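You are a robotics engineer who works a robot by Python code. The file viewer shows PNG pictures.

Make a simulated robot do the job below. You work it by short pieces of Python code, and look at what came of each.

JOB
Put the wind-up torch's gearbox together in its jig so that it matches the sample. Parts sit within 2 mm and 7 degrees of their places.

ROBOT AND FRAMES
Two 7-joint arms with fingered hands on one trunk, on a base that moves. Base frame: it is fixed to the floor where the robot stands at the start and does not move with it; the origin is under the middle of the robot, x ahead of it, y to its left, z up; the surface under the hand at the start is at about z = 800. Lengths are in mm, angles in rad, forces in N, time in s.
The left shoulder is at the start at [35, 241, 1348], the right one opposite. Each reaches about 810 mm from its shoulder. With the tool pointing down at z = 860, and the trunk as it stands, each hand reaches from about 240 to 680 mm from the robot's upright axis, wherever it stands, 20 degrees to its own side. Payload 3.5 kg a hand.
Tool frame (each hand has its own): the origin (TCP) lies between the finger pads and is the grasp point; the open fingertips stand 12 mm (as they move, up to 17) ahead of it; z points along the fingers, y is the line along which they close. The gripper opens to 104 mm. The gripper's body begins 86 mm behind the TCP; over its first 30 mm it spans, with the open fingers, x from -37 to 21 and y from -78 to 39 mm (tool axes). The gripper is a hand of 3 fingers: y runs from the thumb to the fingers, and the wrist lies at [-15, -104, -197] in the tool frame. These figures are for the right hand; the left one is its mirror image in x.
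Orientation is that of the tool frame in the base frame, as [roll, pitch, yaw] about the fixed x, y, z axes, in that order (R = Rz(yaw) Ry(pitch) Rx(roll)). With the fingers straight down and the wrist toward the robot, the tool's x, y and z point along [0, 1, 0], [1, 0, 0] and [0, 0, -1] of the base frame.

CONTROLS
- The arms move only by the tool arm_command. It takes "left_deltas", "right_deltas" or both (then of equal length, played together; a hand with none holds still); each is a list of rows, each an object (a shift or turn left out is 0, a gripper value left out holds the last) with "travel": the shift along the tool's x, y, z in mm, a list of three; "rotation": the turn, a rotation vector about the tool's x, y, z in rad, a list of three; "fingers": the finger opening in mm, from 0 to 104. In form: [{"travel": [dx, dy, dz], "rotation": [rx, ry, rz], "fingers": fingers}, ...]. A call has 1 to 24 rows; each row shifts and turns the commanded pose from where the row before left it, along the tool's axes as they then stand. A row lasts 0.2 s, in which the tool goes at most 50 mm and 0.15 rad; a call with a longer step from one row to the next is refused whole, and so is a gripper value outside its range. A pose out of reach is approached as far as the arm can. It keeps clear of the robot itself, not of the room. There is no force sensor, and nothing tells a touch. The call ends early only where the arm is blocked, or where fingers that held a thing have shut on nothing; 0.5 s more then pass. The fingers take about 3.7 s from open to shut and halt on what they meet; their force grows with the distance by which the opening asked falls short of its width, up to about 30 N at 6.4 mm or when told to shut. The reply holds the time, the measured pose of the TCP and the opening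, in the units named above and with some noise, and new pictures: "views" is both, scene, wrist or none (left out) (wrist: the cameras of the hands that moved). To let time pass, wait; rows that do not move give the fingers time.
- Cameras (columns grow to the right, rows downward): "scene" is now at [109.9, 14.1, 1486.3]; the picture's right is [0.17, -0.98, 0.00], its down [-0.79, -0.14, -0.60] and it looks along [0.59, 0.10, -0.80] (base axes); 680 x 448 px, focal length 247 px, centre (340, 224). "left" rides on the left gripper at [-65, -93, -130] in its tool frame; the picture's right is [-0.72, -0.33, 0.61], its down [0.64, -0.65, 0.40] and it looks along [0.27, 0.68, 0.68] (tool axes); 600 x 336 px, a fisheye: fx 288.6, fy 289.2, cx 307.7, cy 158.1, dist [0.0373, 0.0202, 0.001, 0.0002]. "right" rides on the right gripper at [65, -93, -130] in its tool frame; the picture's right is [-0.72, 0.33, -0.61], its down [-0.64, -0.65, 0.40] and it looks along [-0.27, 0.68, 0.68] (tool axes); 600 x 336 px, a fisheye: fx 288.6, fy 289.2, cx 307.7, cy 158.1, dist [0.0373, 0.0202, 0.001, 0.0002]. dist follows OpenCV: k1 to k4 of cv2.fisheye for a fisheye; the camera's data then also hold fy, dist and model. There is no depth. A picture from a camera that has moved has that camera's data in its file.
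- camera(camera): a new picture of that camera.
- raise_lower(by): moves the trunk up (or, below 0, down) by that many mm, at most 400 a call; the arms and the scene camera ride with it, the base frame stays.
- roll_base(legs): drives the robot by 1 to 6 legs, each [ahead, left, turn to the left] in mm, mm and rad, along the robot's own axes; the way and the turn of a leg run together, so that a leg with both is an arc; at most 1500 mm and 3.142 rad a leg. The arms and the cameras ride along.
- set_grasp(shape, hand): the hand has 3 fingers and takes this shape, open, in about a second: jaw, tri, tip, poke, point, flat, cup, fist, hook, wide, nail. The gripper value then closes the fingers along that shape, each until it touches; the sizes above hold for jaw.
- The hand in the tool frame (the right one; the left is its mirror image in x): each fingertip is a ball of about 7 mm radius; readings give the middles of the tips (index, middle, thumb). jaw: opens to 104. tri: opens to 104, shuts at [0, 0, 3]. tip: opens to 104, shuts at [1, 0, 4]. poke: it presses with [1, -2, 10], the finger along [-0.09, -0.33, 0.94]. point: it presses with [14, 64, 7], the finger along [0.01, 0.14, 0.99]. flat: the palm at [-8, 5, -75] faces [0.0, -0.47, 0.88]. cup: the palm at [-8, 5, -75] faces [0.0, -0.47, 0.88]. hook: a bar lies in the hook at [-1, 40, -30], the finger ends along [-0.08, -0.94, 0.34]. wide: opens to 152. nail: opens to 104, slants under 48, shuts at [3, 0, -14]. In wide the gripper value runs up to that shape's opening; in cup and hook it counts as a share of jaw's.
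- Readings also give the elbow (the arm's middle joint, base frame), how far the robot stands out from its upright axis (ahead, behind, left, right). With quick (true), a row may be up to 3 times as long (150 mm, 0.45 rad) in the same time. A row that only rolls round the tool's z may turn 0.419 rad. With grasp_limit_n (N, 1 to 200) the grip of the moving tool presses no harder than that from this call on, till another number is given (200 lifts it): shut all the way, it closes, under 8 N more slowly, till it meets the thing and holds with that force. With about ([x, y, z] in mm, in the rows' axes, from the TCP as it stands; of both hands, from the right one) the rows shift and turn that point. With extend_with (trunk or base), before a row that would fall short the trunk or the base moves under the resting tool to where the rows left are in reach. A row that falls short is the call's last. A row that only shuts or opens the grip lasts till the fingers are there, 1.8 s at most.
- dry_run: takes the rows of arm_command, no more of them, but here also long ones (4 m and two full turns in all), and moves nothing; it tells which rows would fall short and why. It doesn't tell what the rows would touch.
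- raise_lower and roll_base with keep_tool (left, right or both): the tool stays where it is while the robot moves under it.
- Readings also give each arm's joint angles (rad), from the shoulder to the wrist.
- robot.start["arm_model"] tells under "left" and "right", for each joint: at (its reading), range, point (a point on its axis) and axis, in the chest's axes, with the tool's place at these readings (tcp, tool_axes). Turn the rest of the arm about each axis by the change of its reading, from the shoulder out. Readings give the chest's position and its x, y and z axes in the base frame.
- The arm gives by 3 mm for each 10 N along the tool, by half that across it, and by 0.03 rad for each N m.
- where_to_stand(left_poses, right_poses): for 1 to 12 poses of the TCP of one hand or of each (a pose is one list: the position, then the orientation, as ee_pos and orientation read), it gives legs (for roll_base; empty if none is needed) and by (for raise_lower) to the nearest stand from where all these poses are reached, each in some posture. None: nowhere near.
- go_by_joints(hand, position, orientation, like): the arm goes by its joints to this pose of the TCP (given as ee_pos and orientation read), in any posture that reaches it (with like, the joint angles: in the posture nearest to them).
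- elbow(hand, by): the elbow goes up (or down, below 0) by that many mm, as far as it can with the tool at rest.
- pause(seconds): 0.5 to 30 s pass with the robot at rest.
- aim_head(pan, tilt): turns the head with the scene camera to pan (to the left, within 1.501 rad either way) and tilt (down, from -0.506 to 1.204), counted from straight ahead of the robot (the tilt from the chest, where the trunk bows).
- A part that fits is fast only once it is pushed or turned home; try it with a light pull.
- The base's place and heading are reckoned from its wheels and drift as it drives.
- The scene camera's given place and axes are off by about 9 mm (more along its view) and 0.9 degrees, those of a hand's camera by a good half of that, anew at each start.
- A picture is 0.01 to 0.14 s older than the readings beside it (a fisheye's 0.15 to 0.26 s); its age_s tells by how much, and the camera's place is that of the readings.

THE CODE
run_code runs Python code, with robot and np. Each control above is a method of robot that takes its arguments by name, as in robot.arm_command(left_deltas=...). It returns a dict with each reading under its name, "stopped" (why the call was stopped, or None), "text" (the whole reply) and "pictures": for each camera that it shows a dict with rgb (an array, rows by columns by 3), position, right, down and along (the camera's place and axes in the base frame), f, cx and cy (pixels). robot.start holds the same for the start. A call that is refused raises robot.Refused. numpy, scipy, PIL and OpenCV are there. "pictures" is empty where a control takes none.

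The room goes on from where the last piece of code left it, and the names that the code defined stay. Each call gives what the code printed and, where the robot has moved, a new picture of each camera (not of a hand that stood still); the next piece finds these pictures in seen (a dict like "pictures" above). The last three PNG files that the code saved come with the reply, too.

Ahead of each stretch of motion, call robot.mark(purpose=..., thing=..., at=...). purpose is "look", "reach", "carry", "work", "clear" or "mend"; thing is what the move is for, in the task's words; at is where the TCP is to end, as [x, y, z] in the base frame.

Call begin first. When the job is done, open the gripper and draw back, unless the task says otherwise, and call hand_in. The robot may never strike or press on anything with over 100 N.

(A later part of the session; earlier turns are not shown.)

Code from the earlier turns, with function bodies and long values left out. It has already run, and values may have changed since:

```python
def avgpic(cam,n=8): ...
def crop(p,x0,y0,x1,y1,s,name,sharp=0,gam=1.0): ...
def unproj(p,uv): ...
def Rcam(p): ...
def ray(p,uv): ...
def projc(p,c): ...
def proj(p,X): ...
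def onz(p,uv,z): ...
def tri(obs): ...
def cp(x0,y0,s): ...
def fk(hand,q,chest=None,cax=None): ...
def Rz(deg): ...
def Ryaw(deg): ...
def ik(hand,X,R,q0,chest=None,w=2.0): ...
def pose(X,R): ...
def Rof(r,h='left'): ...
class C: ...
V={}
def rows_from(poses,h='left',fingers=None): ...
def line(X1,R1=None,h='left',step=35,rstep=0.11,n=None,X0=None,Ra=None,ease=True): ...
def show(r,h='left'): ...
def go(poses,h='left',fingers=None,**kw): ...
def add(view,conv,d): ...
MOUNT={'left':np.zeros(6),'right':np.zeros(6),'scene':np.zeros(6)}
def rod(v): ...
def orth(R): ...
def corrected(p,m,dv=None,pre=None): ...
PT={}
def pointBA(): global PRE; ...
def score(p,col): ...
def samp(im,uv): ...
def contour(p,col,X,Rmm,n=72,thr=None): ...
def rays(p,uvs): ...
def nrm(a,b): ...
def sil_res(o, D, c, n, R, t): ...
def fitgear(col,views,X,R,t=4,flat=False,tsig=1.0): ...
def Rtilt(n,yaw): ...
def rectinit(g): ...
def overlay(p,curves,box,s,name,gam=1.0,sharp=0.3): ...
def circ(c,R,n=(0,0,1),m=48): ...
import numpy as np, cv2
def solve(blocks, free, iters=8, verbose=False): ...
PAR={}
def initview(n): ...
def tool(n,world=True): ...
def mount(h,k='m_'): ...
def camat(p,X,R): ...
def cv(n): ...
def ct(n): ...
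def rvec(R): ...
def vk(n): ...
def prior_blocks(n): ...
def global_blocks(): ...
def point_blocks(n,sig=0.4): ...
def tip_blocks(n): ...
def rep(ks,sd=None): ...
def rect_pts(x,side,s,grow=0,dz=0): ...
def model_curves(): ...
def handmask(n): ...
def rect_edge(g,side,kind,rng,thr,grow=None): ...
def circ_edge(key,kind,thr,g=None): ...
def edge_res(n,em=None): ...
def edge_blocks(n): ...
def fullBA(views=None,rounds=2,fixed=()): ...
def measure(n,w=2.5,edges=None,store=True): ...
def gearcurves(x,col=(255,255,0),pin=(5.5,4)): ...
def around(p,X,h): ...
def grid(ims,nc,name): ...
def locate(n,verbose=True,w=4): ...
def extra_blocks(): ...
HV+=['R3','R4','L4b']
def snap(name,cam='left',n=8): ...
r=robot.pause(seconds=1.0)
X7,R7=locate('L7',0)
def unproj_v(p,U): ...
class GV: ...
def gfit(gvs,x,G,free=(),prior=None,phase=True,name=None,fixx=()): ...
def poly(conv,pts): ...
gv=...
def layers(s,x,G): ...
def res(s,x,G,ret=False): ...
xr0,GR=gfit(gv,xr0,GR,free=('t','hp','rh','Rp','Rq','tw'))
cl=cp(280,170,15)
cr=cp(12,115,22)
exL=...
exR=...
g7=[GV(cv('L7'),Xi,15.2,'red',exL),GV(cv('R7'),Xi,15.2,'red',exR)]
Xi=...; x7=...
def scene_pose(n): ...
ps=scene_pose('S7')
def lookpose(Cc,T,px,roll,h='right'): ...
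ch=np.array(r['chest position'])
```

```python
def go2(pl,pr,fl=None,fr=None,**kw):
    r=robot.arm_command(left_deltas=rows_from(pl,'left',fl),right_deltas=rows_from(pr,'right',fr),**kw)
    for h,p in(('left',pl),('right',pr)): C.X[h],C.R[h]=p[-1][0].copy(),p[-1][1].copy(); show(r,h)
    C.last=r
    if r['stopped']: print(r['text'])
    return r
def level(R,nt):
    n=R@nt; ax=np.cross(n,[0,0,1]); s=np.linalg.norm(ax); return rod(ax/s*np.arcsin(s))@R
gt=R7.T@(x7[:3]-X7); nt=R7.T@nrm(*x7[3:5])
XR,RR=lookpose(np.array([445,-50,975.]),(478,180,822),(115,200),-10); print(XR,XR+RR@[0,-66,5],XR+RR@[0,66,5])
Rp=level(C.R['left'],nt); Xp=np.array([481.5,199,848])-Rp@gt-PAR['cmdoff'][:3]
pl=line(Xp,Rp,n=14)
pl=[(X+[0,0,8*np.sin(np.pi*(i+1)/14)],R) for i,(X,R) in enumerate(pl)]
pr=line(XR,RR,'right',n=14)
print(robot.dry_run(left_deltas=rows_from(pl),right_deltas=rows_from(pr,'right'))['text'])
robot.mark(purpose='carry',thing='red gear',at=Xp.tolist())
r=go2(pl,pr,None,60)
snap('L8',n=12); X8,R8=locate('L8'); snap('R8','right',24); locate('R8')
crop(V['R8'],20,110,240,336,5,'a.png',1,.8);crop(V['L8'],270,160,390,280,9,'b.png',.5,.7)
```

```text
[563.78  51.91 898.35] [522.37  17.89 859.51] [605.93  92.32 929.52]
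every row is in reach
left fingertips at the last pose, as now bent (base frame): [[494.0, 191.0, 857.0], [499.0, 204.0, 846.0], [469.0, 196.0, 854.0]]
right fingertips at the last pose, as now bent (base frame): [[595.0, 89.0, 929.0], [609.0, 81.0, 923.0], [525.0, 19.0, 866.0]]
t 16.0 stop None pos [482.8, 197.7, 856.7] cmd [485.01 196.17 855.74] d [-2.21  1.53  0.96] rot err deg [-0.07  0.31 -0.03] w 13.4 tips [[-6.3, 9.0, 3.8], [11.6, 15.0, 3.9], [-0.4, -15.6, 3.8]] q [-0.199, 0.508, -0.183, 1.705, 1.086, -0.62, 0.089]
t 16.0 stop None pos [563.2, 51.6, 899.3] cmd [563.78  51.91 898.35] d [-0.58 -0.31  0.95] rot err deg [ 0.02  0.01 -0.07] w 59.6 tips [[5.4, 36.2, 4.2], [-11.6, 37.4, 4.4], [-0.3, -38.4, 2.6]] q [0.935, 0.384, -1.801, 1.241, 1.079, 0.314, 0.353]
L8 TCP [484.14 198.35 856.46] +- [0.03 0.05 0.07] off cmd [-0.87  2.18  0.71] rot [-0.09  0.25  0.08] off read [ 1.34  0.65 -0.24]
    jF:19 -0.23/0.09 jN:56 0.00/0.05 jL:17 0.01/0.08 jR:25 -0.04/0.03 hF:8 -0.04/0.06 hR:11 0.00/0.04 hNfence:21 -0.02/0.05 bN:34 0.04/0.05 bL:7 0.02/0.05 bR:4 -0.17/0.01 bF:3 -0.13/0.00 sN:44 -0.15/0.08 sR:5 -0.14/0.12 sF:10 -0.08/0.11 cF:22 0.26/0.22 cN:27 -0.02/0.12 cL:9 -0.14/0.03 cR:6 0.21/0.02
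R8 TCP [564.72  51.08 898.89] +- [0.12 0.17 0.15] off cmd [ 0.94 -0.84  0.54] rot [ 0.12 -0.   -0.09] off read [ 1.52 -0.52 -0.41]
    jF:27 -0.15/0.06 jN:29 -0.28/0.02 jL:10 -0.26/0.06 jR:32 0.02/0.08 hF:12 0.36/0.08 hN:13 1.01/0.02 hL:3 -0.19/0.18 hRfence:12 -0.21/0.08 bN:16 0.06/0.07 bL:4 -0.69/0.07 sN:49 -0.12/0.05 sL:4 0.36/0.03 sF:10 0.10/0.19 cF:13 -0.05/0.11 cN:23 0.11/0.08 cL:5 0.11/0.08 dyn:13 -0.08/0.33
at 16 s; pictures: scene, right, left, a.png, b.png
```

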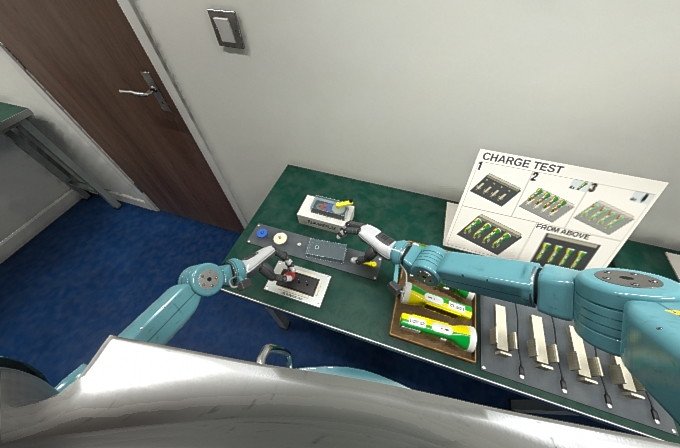

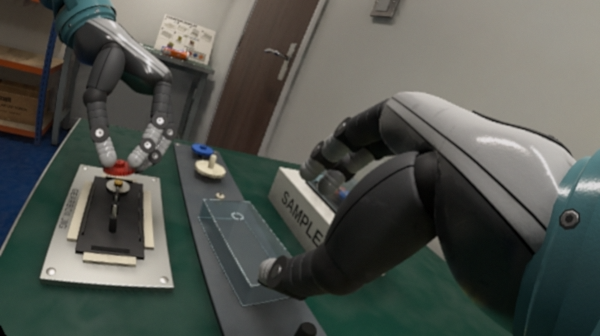

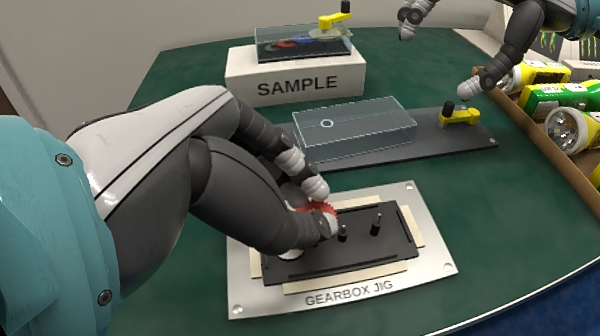

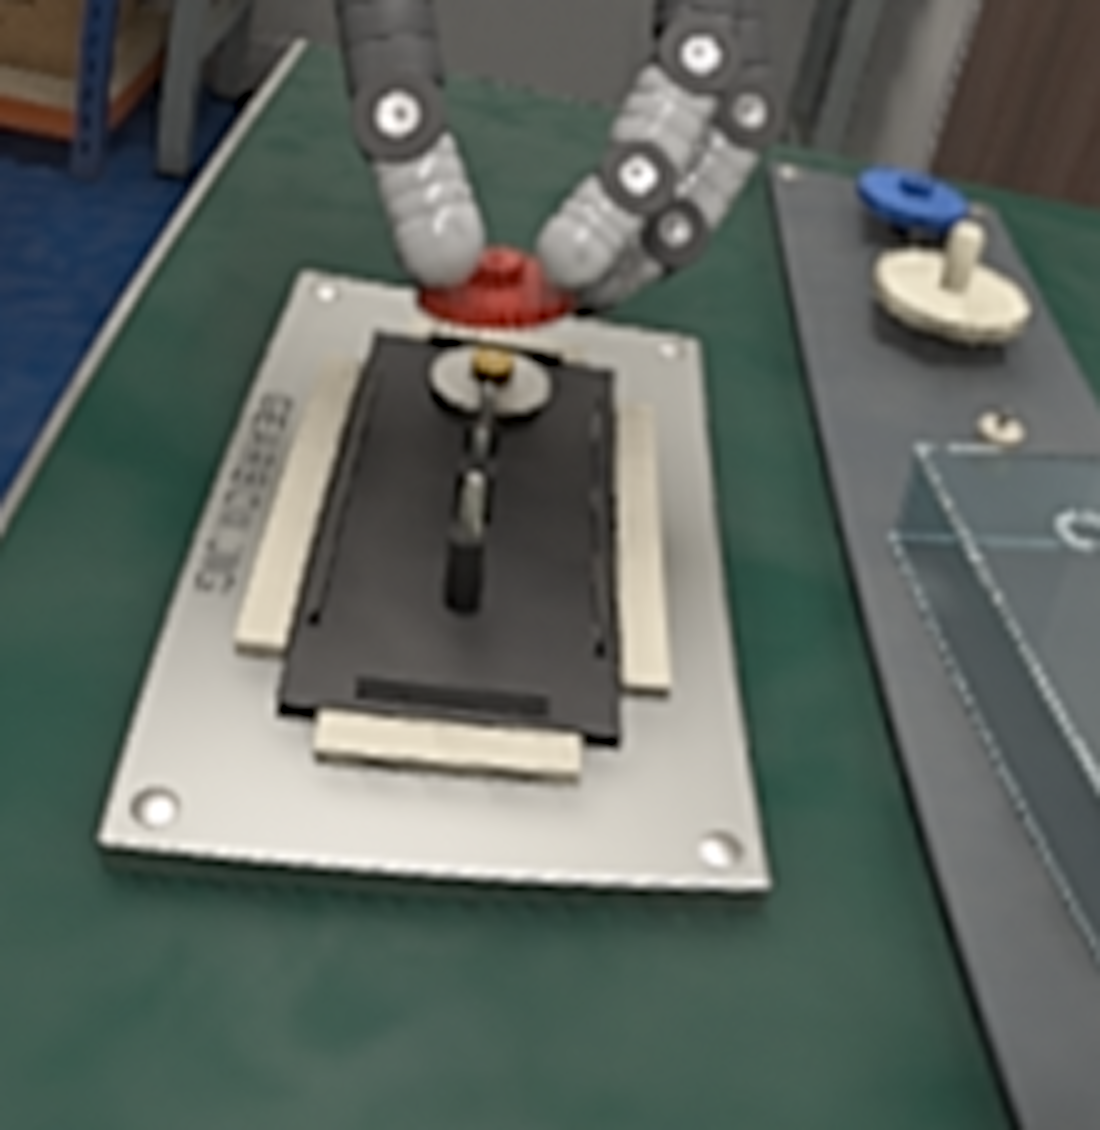

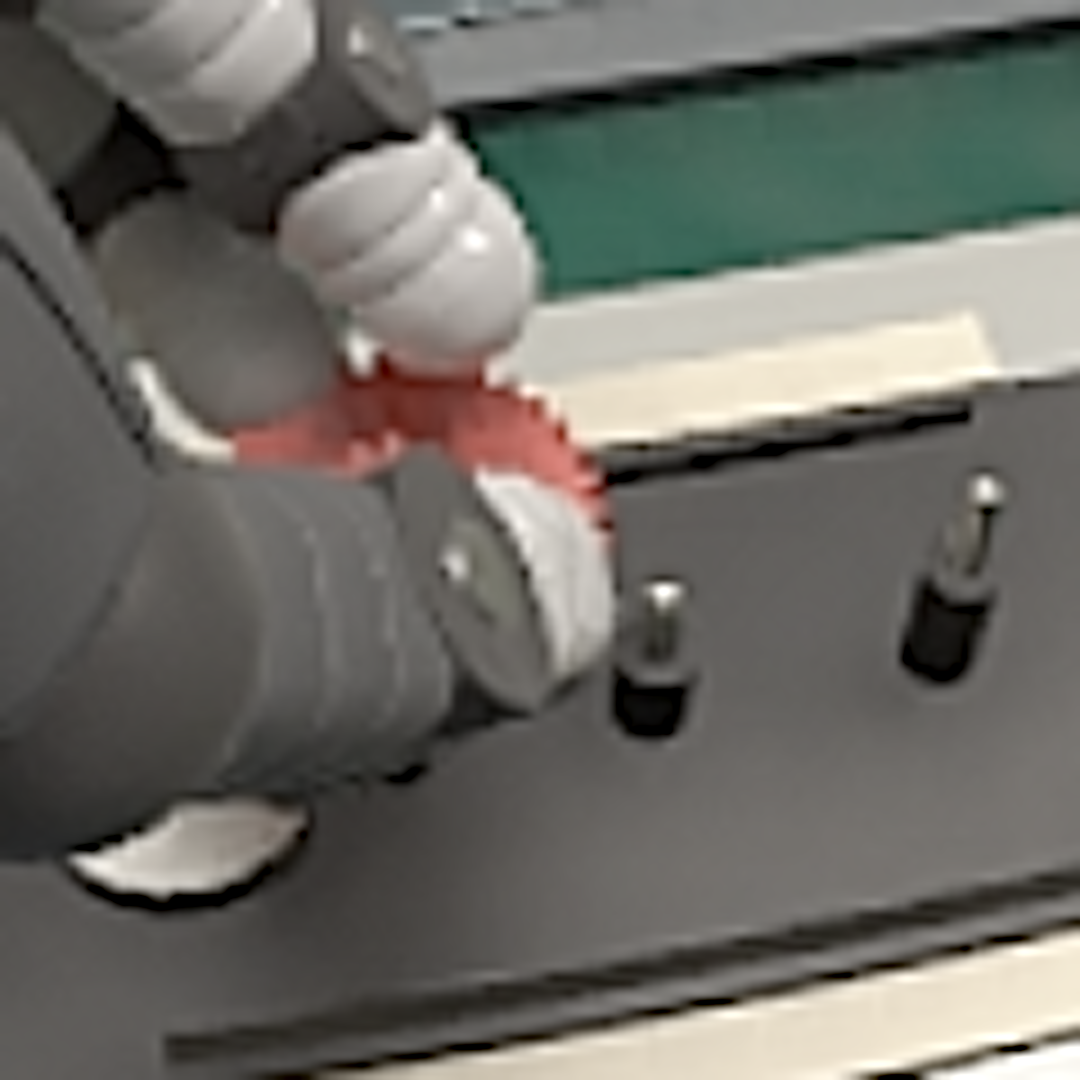

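```python
for n in('L8','R8'): V[n]['skip']=['hN','dyn']
V['R8']['mask']=[[(95,100),(175,100),(175,180),(95,180)]]
cl=cp(270,160,9)
add('L8',cl,dict(pin2top=(662,594),pin3top=(985,490)))
HV+=['L8','R8']
sd=fullBA(); rep(['m_left','m_right','cmdoff','r_j','r_s','r_h','fence','r_c','dyn','v_L8','v_R8','p_pin1top','p_pin2top','p_pin3top','p_dyn'],sd)
def J(xj,yj,z):
    x=PAR['r_j']; return np.r_[x[:2]+rod([0,0,x[3]])[:2,:2]@[xj,yj],z]
def toJ(X):
    x=PAR['r_j']; return np.r_[rod([0,0,x[3]])[:2,:2].T@(np.array(X)[:2]-x[:2]),X[2]]
for k in('dyn','r_h','p_pin1top','p_pin2top','p_pin3top'): print(k,toJ(PAR[k][:3]))
zh=PAR['r_h'][2]
y3=toJ(PAR['p_pin3top'])[1]; x3=toJ(PAR['r_h'])[0]
PINS=[J(x3,y3+47.2,0),J(x3,y3+25.6,0),J(x3,y3,0)]
def pincurves():
    cu=[]
    for i,P in enumerate(PINS):
        zb=zh+6.5+4.5*i
        cu+=[(circ(P+[0,0,zh],2.8),(0,255,255)),(circ(P+[0,0,zb],2.8),(255,255,0)),(circ(P+[0,0,zb+9.5],1.3),(255,0,0))]
    return cu
ims=[]
for n in('L2','L8','L4b','R8'):
    p=cv(n); ims.append(overlay(p,pincurves(),around(p,(PINS[1] if n!='L4b' else PINS[2])+[0,0,820],45),8,None,.6,.5))
grid(ims,2,'a.png')
```

```text
it 4 rms 0.3465339209563428 4199
it 2 rms 0.3382764043198492 4184
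m_left [-0.95  3.07 -9.11 -0.38  0.01 -0.08] +- [0.32 0.37 0.47 0.08 0.08 0.06]
m_right [ 2.03 -1.61 -1.17  0.01 -0.19 -0.04] +- [0.56 0.52 0.63 0.07 0.08 0.06]
cmdoff [-0.94  1.61  0.07 -0.05  0.08  0.02] +- [0.47 0.47 0.46 0.09 0.09 0.09]
r_j [479.63 181.37 805.65  -8.85  47.34  84.37] +- [0.35 0.35 0.54 0.07 0.08 0.14]
r_s [592.98 163.63 805.63  -8.85  39.54 213.97] +- [0.38 0.36 0.55 0.07 0.08 0.36]
r_h [479.31 181.34 809.3   -8.85  28.01  58.61] +- [0.36 0.35 0.55 0.08 0.09 0.11]
fence [-0.69  0.29] +- [0.15 0.26]
r_c [588.01 118.32 830.16  -2.92  26.68  57.62] +- [0.38 0.33 0.52 0.08 0.05 0.1 ]
dyn [485.02 216.84 815.48  11.84] +- [0.41 0.38 0.84 0.06]
v_L8 [ 1.13  0.16 -0.49 -0.01 -0.07  0.09] +- [0.27 0.3  0.28 0.04 0.04 0.04]
v_R8 [ 0.71 -0.66 -0.44  0.08  0.   -0.01] +- [0.39 0.41 0.4  0.05 0.05 0.05]
p_pin1top [480.92 198.47 827.78] +- [2.39 0.6  8.45]
p_pin2top [479.06 177.42 828.35] +- [0.57 0.43 1.12]
p_pin3top [475.2  152.11 834.88] +- [0.4  0.4  0.71]
p_dyn [485.35 216.98 817.63] +- [0.73 0.54 1.86]
dyn [ -0.12  35.87 815.48]
r_h [ -0.31  -0.08 809.3 ]
p_pin1top [ -1.35  17.1  827.78]
p_pin2top [  0.04  -3.99 828.35]
p_pin3top [  0.13 -29.6  834.88]
at 16 s; pictures: a.png
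```

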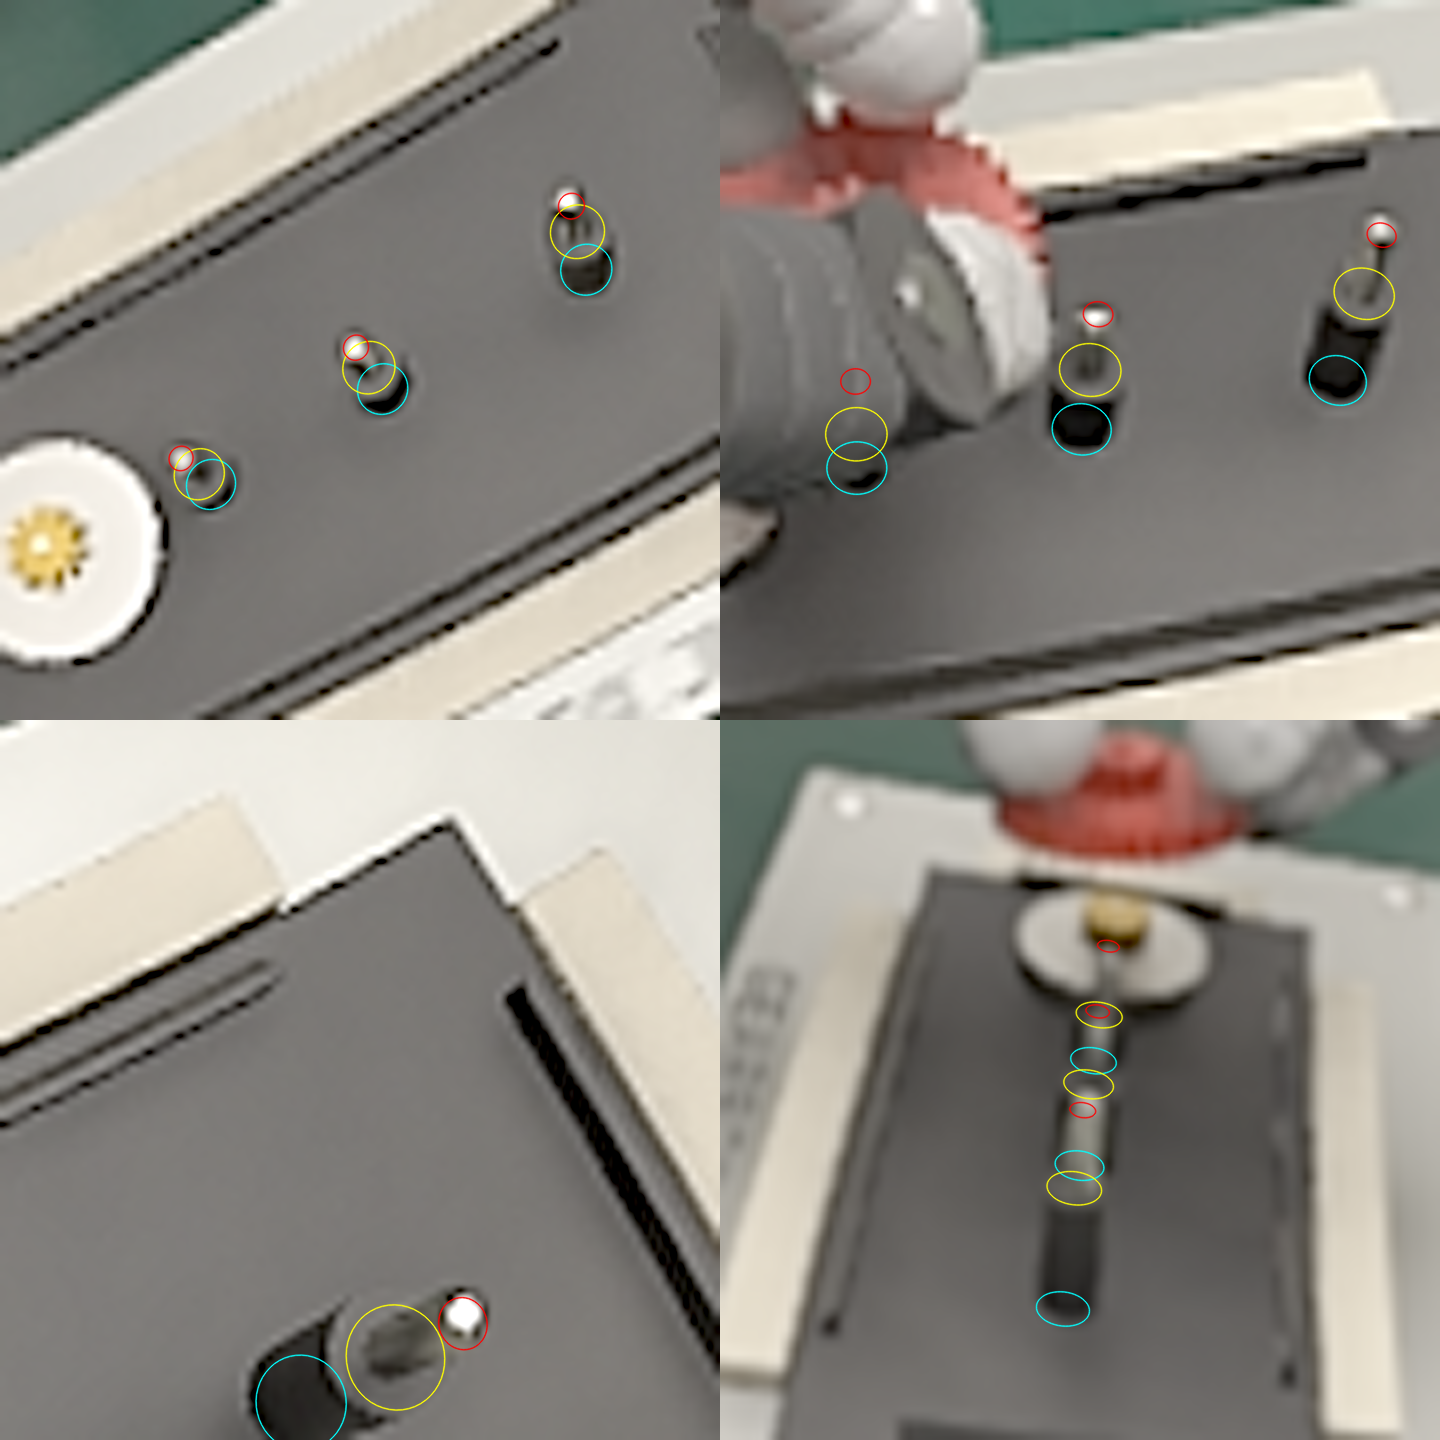

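```python
PINS=[J(0,17.6,0),J(0,-4.0,0),J(0,-29.6,0)]; print(PINS)
cl=cp(270,160,9)
exL=[poly(cl,[(100,440),(230,450),(380,460),(420,425),(480,455),(540,455),(590,500),(620,560),(620,800),(100,800)]),
     poly(cl,[(50,150),(320,250),(355,380),(320,420),(240,450),(50,450)]),poly(cl,[(270,100),(560,100),(550,330),(490,378),(420,380),(330,330)]),poly(cl,[(620,570),(720,570),(720,760),(620,760)])]
crop(V['R8'],92,142,146,190,22,'b.png',1,.8)
cr=cp(20,110,5)
exR=[poly(cr,[(380,200),(490,200),(487,265),(465,290),(425,292),(380,270)]),poly(cr,[(535,200),(532,260),(550,290),(585,300),(600,320),(650,320),(650,200)]),poly(cr,[(400,345),(600,345),(600,420),(400,420)])]
X8,R8=tool('L8'); Xi=X8+R8@gt
g8=[GV(cv('L8'),Xi,15.2,'red',exL),GV(cv('R8'),Xi,15.2,'red',exR)]
x8,_=gfit(g8,np.r_[Xi,0,0,0,0],GR,name='a.png')
print('in tool',R8.T@(x8[:3]-X8),R8.T@nrm(*x8[3:5]),'before',gt,nt)
```

```text
[array([482.33, 198.76,   0.  ]), array([479.01, 177.42,   0.  ]), array([475.07, 152.12,   0.  ])]
c [480.62 199.33 846.15] n [-5.2  6.8] ph [3.52 6.89] {} sd [0.05 0.03 0.06 0.   0.01 0.   0.15] cost 3300.8
in tool [ 7.5  -3.28  6.88] [-0.53 -0.09 -0.84] before [ 5.66 -2.91  5.36] [-0.63  0.   -0.78]
at 16 s; pictures: b.png, a.png
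```

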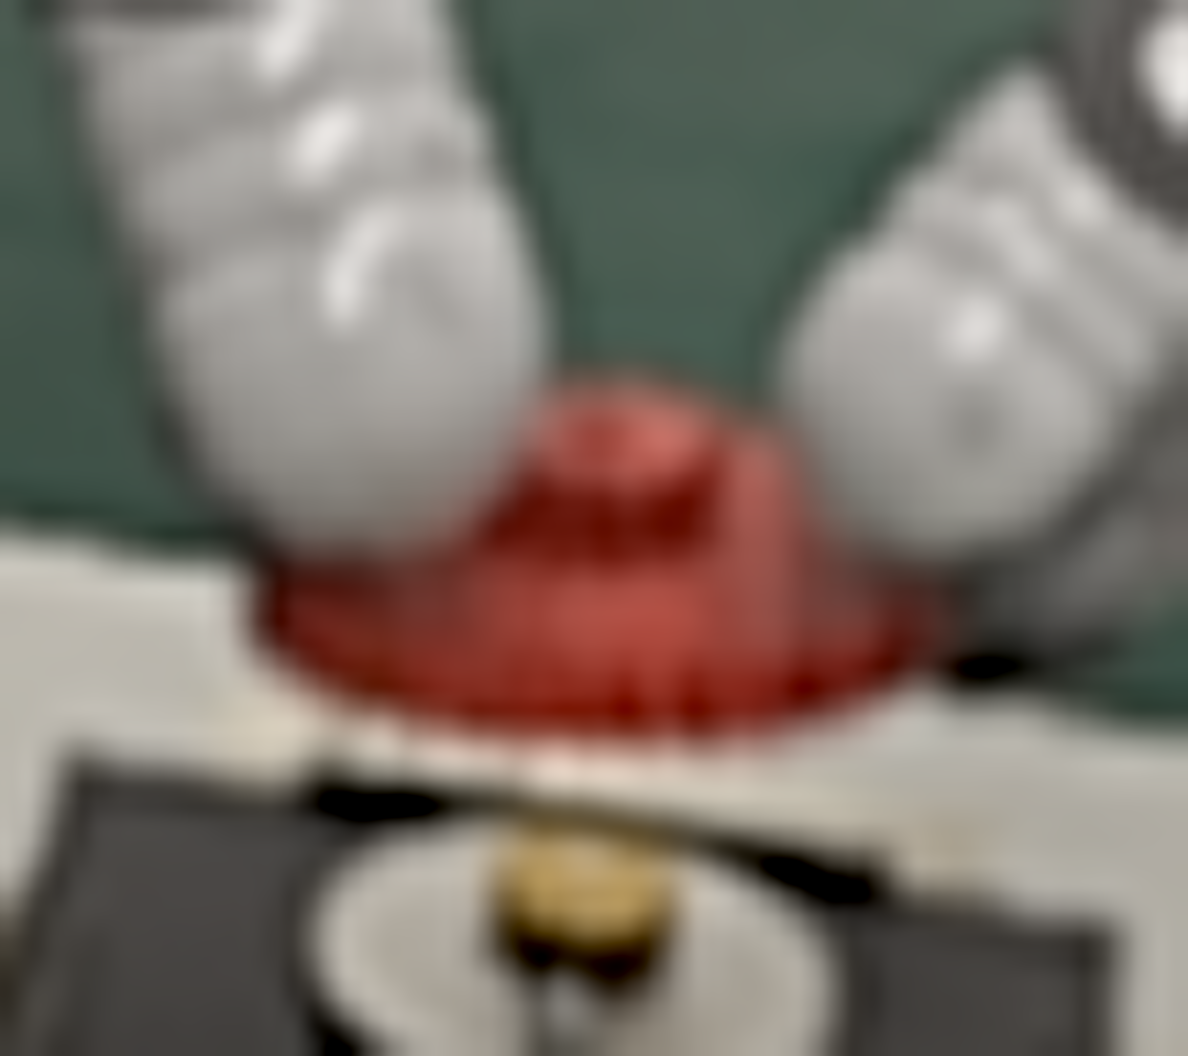

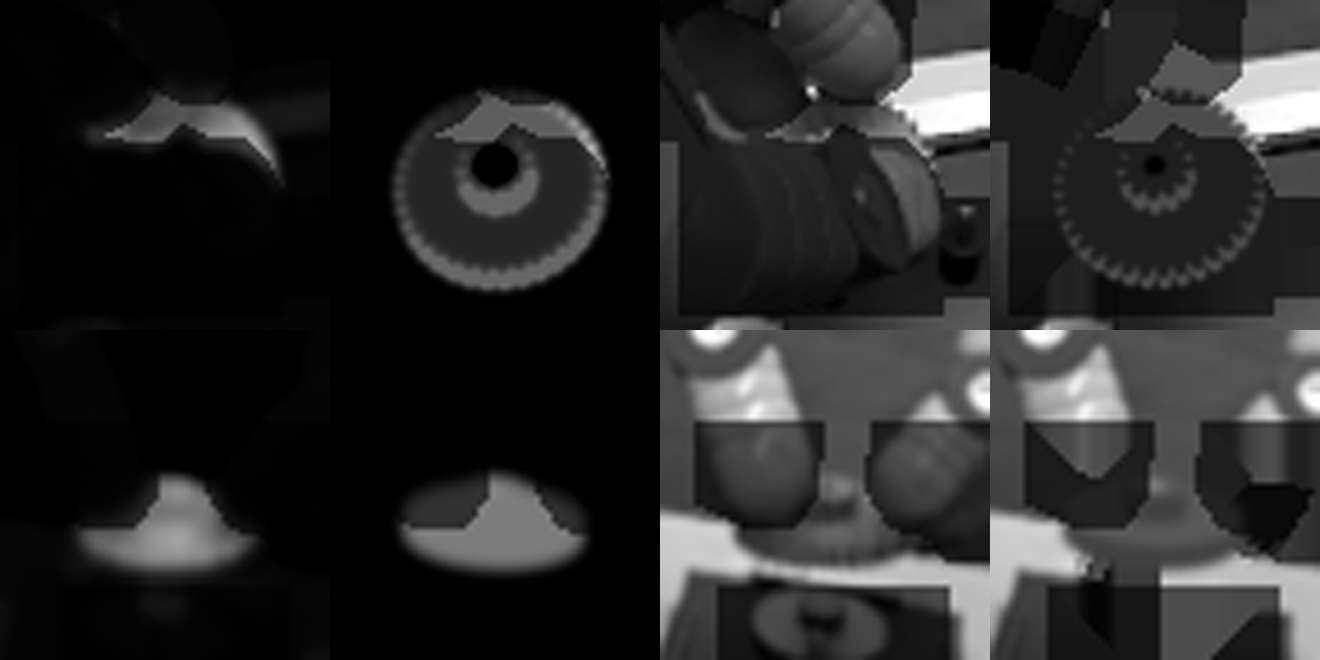

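```python
def gcur(x,R=15.1,t=4,hp=4.5,Rq=5.5):
    n=nrm(x[3],x[4]); return [(circ(x[:3],R,n),(255,255,0)),(circ(x[:3]-n*t,R,n),(0,255,255)),(circ(x[:3]+n*hp,Rq,n),(0,255,0)),(circ(x[:3],Rq,n),(0,0,255)),(circ(x[:3]+n*hp,1.5,n),(0,255,0))]
ims=[overlay(cv('R8'),gcur(x8),(98,148,142,184),16,None,.8,1),overlay(cv('L8'),gcur(x8),(280,185,346,239),704/66,None,.7,.5),
     overlay(cv('R8'),[],(98,148,142,184),16,None,.8,1),overlay(cv('L8'),[],(280,185,346,239),704/66,None,.7,.5)]
grid(ims,2,'a.png')
```

```text
at 16 s; pictures: a.png
```

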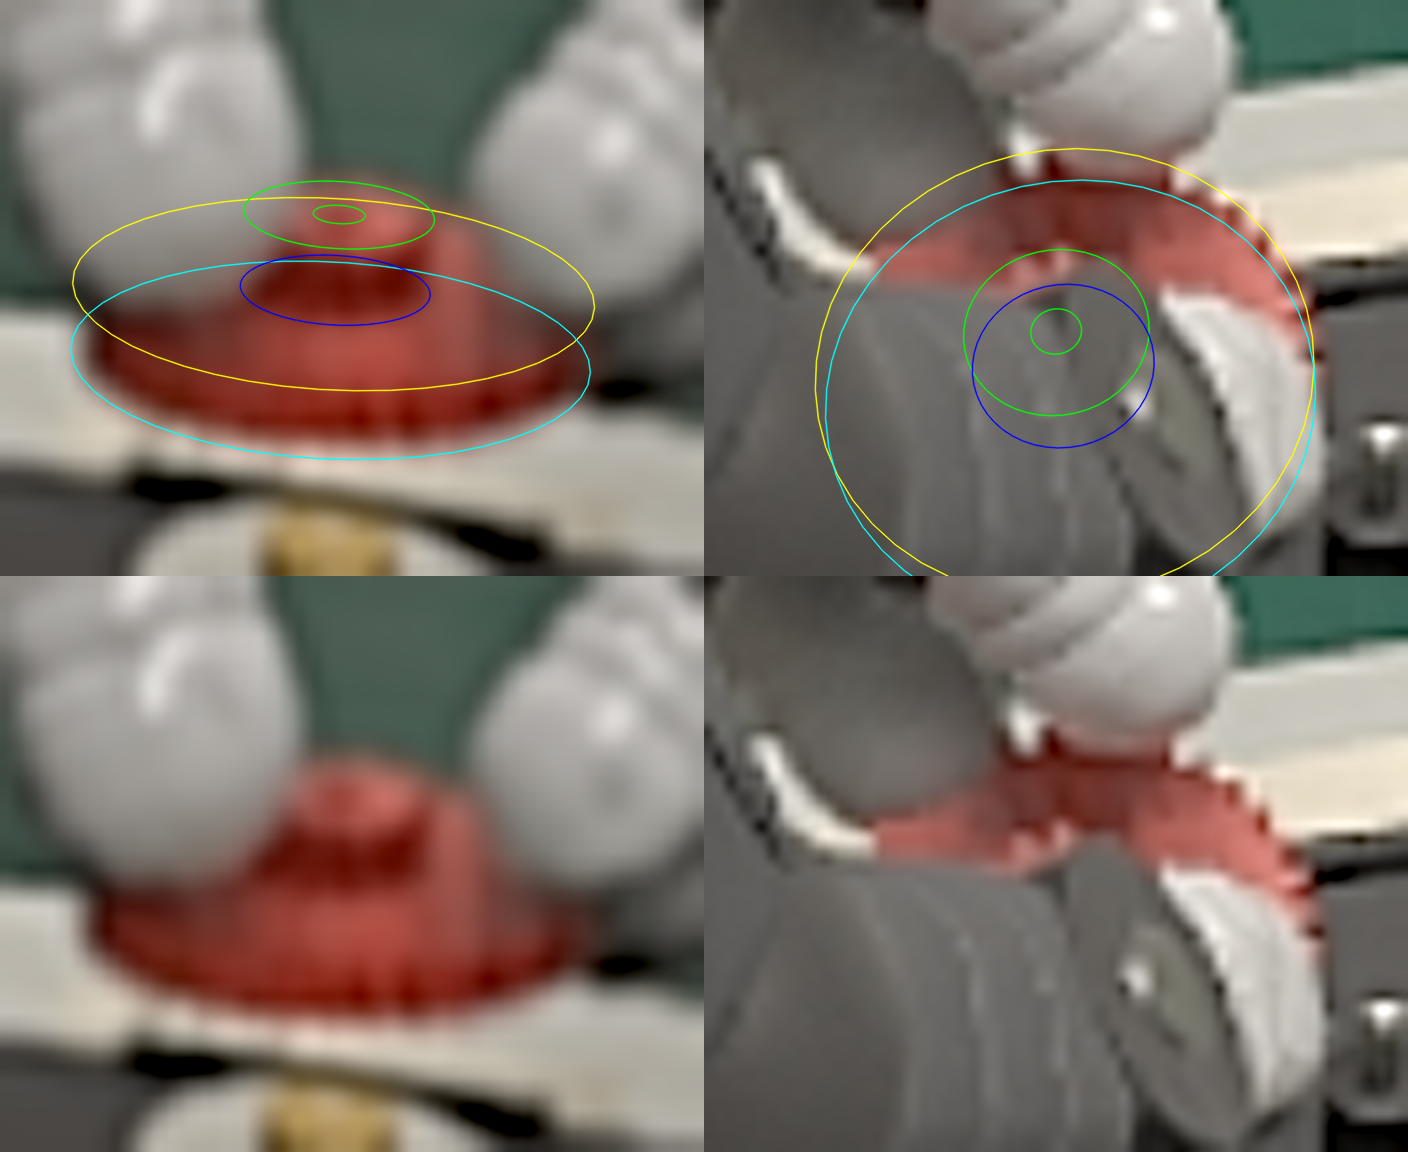

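```python
x8[3:5]=np.tan(np.radians([-5,5.5])); x8[2]+=0.2
def aim(view,x,target,yaw=0):
    X,R=tool(view); n=nrm(*x[3:5]); ax=np.cross(n,[0,0,1]); s=np.linalg.norm(ax); D=Rz(yaw)@(rod(ax/s*np.arcsin(s)) if s>1e-9 else np.eye(3))
    Xn=np.array(target)+D@(X-x[:3]); return Xn-(X-V[view]['cmdX']),D@V[view]['cmdR']
gt=R8.T@(x8[:3]-X8); nt=R8.T@nrm(*x8[3:5])
Xn,Rn=aim('L8',x8,PINS[0]+[0,0,832])
robot.mark(purpose='carry',thing='red gear',at=Xn.tolist())
r=go(line(Xn,Rn,n=4)+[(Xn,Rn)])
def both(k,mask=None,skip=('hN','dyn'),v=False):
    for n,c,m in(('L'+k,'left',10),('R'+k,'right',24)):
        snap(n,c,m); V[n]['skip']=list(skip)
    X,R=locate('L'+k,v)
    p=cv('R'+k);T=X+np.array(V['L'+k]['r']['left_fingertips'])@R.T
    pts=np.concatenate([proj(p,circ(t,11,t-p['position'],12)) for t in list(T)+[X+R@[0,60,-50],X+R@[0,-60,-50]]])
    V['R'+k]['mask']=[cv2.convexHull(pts.astype(np.float32))[:,0]]
    locate('R'+k,v); print('TCP',X,'off cmd',X-C.X['left'],'rot',np.degrees(rvec(R@C.R['left'].T)),'Rcam',cv('R'+k)['position'])
    return X,R
X9,R9=both('9')
def fing_excl(k,rad=(8,8,9.5)):
    X,R=tool('L'+k);p=cv('R'+k);T=np.array(V['L'+k]['r']['left_fingertips']);out=[]
    for t,d,ra in zip(T,[(0,16,-18),(0,16,-18),(0,-12,-22)],rad):
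        a=X+R@t;b=X+R@(t+d)
        out.append(cv2.convexHull(np.concatenate([proj(p,circ(c,ra,c-p['position'],16)) for c in(a,b)]).astype(np.float32))[:,0])
    return out
Xi=X9+R9@gt; ni=R9@nt; print('pred',Xi,ni)
e=fing_excl('9')
g9=[GV(cv('L9'),Xi,15.2,'red',exL[:3]),GV(cv('R9'),Xi,15.2,'red',[e[0],e[2]])]
x9,_=gfit(g9,np.r_[Xi,ni[:2],x8[5:]],GR)
def look2(k,x,name='a.png',extra=[],h=(26,39),**kw):
    a,b=cv('R'+k),cv('L'+k);cu=gcur(x,**kw)+extra
    grid([overlay(p,c,around(p,x[:3],hh),702/(2*hh),None,.75,sh) for c in(cu,[]) for p,hh,sh in((a,h[0],1),(b,h[1],.5))],2,name)
pinline=lambda i:[(PINS[i]+np.outer(np.linspace(809,825+4.7*i,5),[0,0,1]),(255,0,255))]
look2('9',x9,extra=pinline(0))
```

```text
t 17.2 stop None pos [485.9, 196.7, 843.2] cmd [487.56 194.68 840.88] d [-1.66  2.02  2.32] rot err deg [-0.01  0.03 -0.03] w 13.3 tips [[-6.3, 9.0, 3.8], [11.6, 15.0, 3.9], [-0.4, -15.6, 3.8]] q [-0.147, 0.463, -0.199, 1.703, 0.853, -0.742, 0.248]
TCP [486.04 195.82 843.13] off cmd [-1.51  1.14  2.25] rot [-0.26 -0.36  0.07] Rcam [445.33 -50.8  975.25]
pred [482.   198.18 833.73] [-0.01  0.    1.  ]
c [482.58 197.77 832.13] n [-1.   1.2] ph [-0.17  7.61] {} sd [0.06 0.04 0.06 0.01 0.01 0.   0.14] cost 2120.9
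at 17 s; pictures: scene, left, a.png
```

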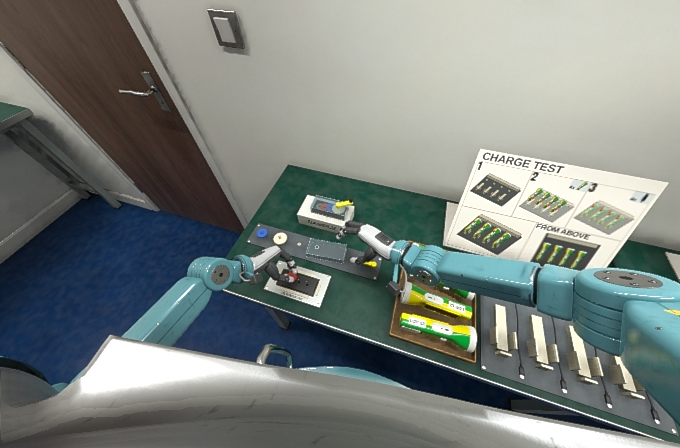

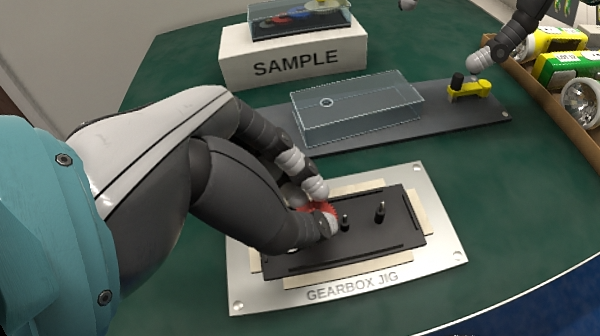

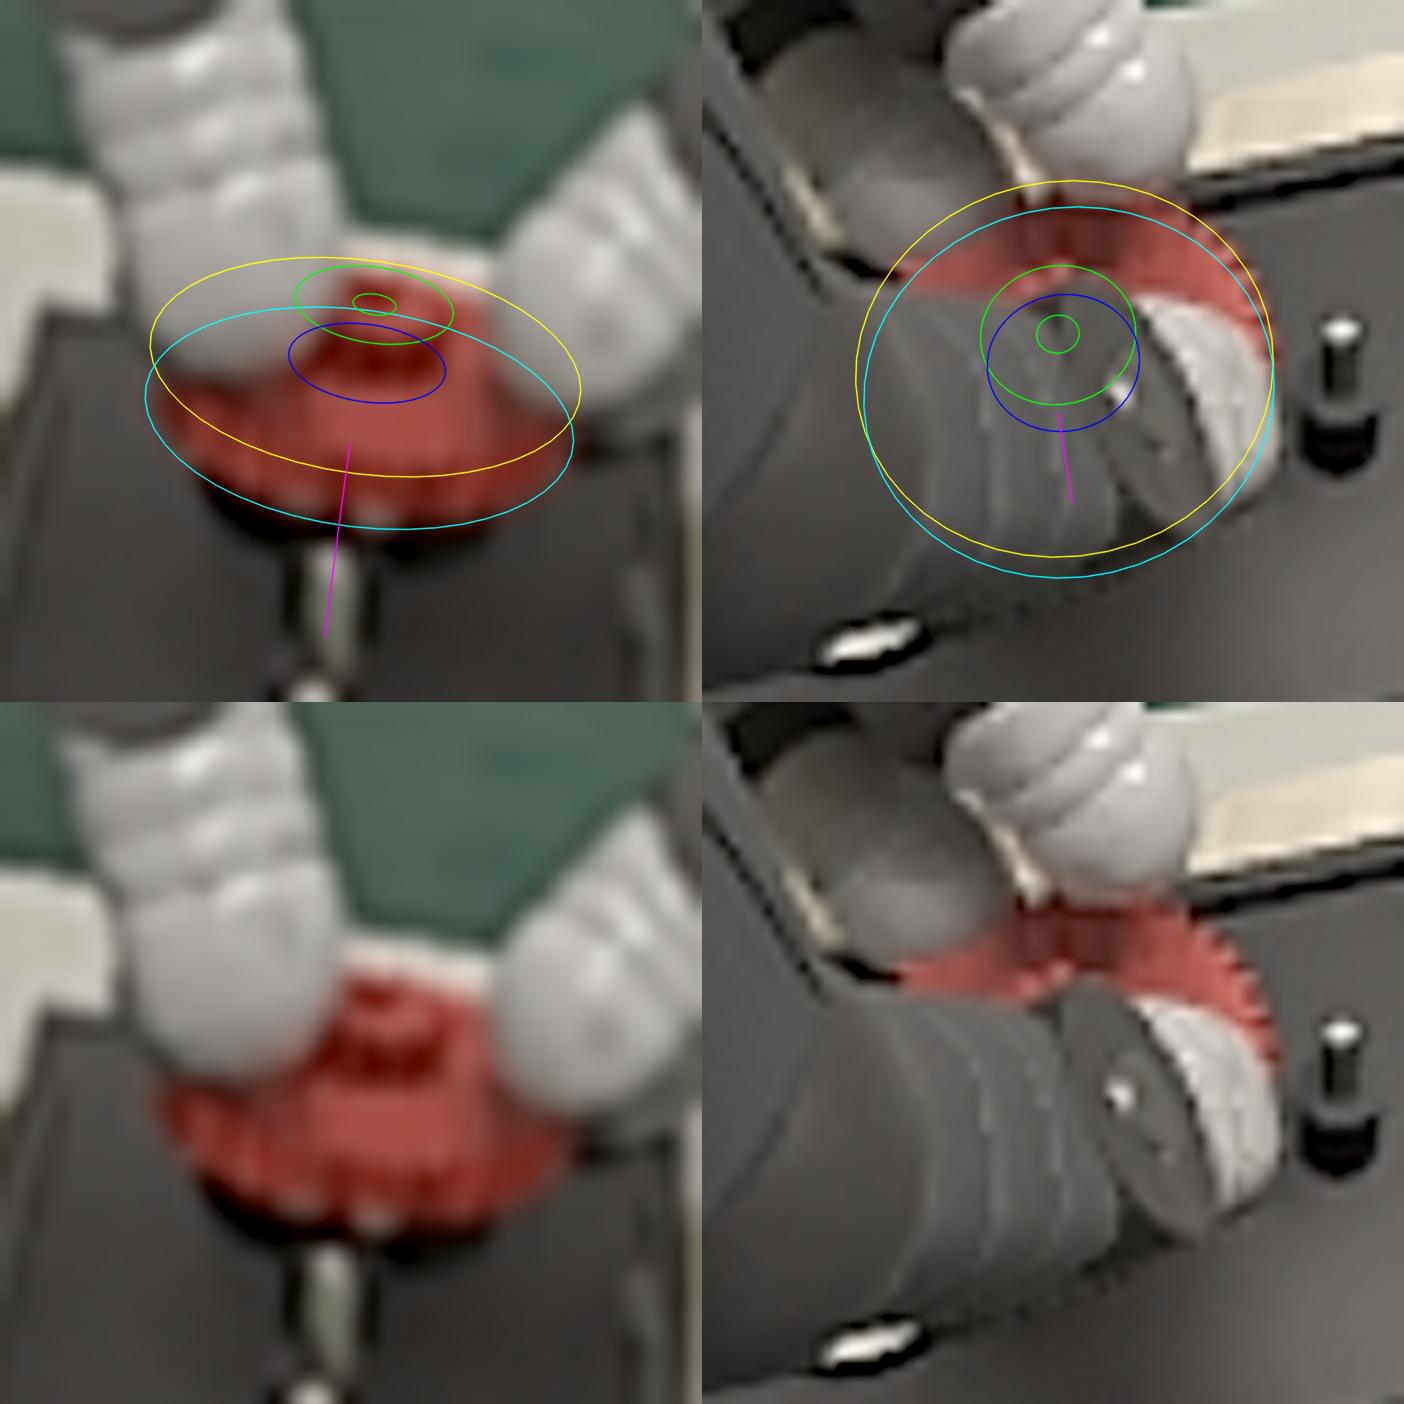

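```python
ims=[]
for n in('L7','L8','L9'):
    X,R=tool(n); x=np.r_[X+R@gt,(R@nt)[:2]/(R@nt)[2]]
    ims.append(overlay(cv(n),[(c[0],c[1],1) for c in gcur(x)[0:3:2]],(295,190,345,230),14,None,.7,.5))
    l=V[n]['rgbf'][190:230,295:345,1]; ims.append(np.repeat(np.clip(cv2.resize(l,None,fx=14,fy=14,interpolation=cv2.INTER_CUBIC)*2.2,0,255).astype(np.uint8)[...,None],3,2))
grid(ims,2,'a.png')
```

```text
at 17 s; pictures: a.png
```

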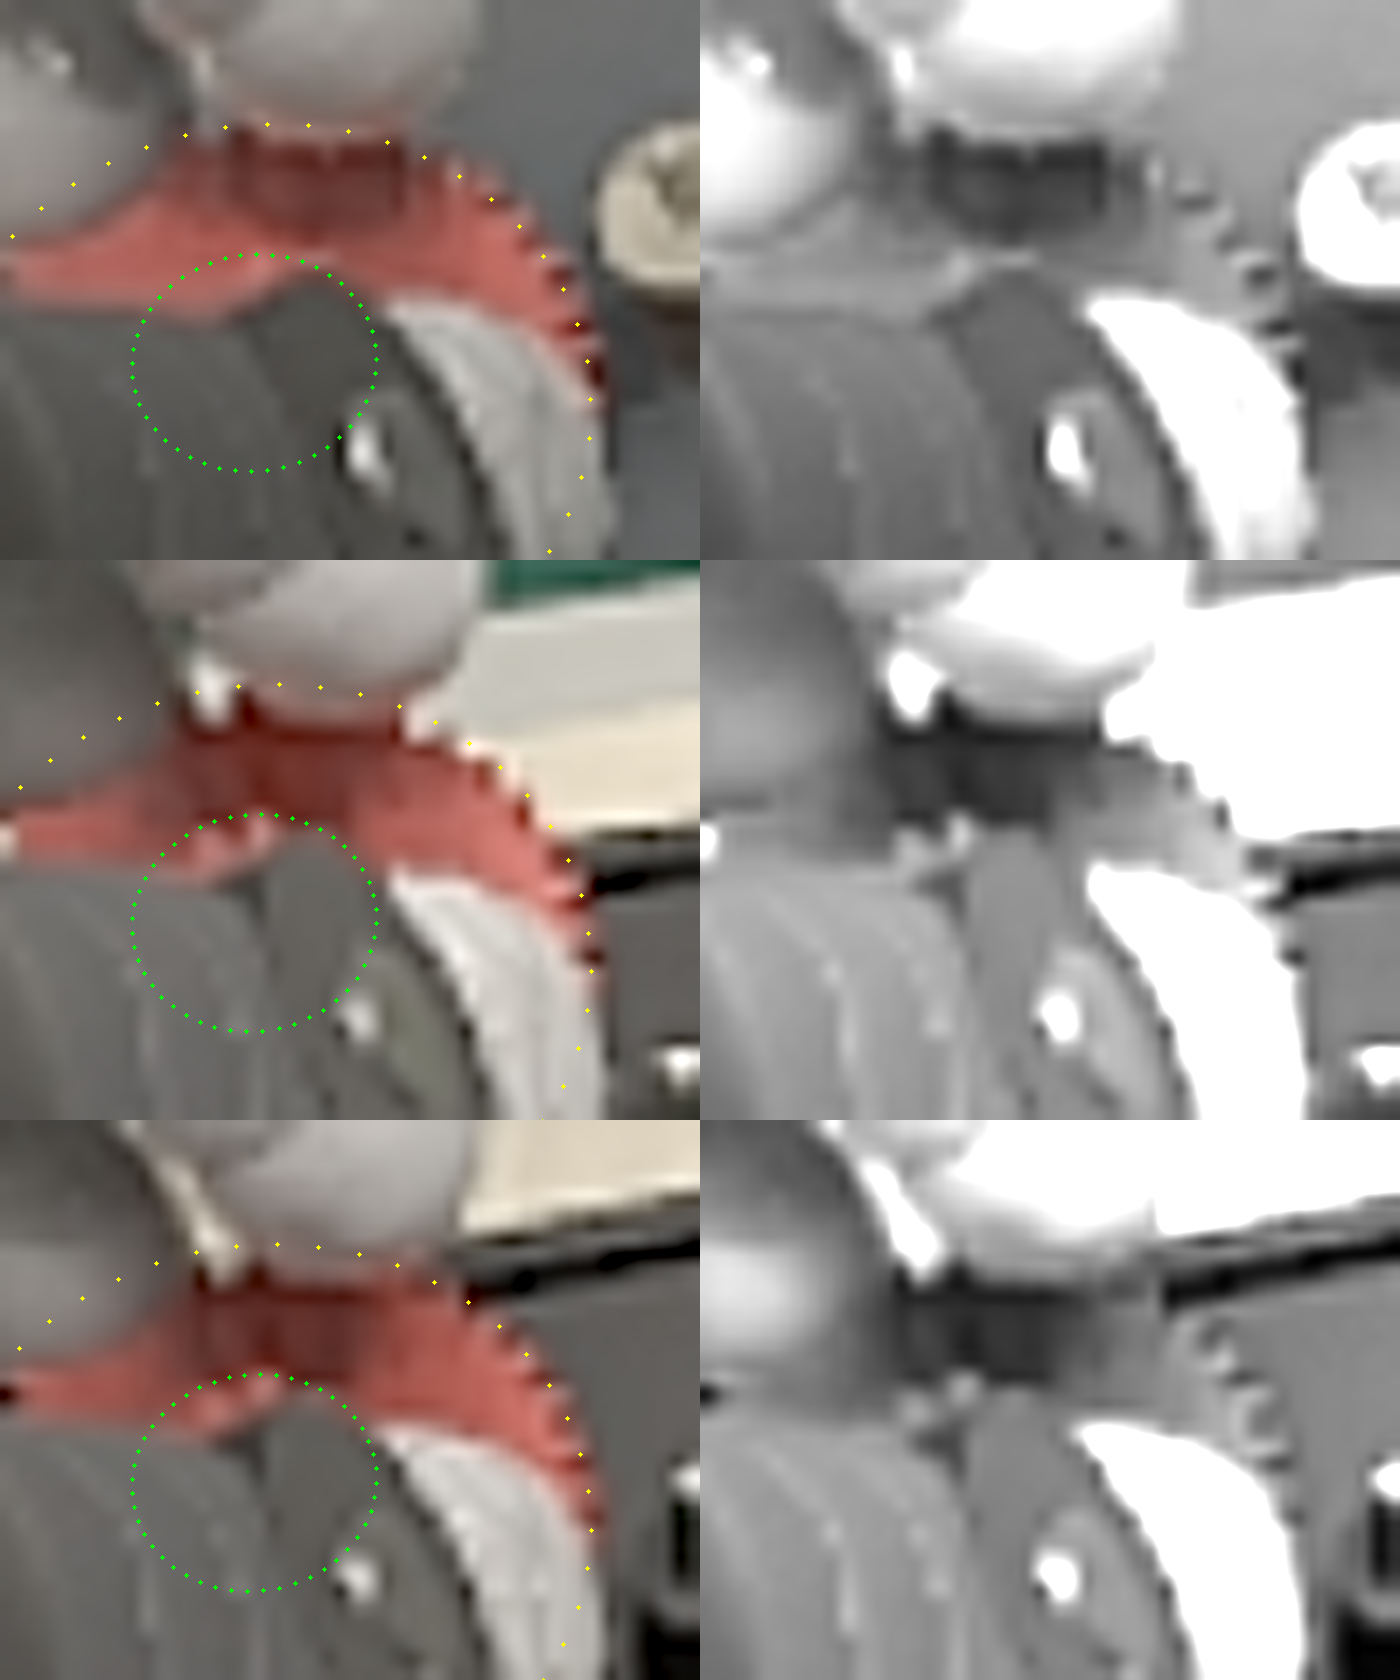

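```python
gt=R9.T@(np.array([482.25,197.95,833.2])-X9)
def nudge(d,n=2,hold=1,fingers=None,**kw):
    Xn=C.X['left']+np.array(d,float); return go(line(Xn,n=n,ease=False)+[(Xn,C.R['left'])]*hold,fingers=fingers,**kw)
r=nudge([0.1,0.8,-3.2])
def chk(k,i=0,col='red',G=None,exl=None,Rr_=15.2,fit=True,**kw):
    X,R=both(k); Xi=X+R@gt; ni=R@nt; print('pred',Xi,'err',(Xi-PINS[i])[:2],np.degrees(ni[:2]))
    x=np.r_[Xi,ni[:2]/ni[2],0,0]
    if fit:
        e=fing_excl(k)
        g=[GV(cv('L'+k),Xi,Rr_,col,exl if exl is not None else exL[:3]),GV(cv('R'+k),Xi,Rr_,col,[e[0],e[2]])]
        xf,_=gfit(g,x,G or GR)
    look2(k,x,extra=pinline(i),R=Rr_,**kw); return X,R,(xf if fit else x)
X10,R10,x10=chk('10')
```

```text
t 17.8 stop None pos [487.4, 197.0, 837.1] cmd [487.66 195.48 837.68] d [-0.26  1.52 -0.58] rot err deg [-0.17 -0.08 -0.02] w 13.3 tips [[-6.3, 9.0, 3.8], [11.6, 15.0, 3.9], [-0.4, -15.6, 3.8]] q [-0.141, 0.463, -0.204, 1.686, 0.866, -0.731, 0.236]
TCP [487.14 196.06 839.68] off cmd [-0.52  0.58  2.  ] rot [-0.12 -0.06  0.02] Rcam [445.35 -50.84 975.26]
pred [483.29 198.22 829.77] err [ 0.96 -0.54] [-0.29  0.05]
c [483.48 198.33 829.2 ] n [-1.   2.6] ph [7.43 9.77] {} sd [0.05 0.03 0.05 0.01 0.   0.   0.09] cost 1640.1
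at 18 s; pictures: scene, left, a.png
```

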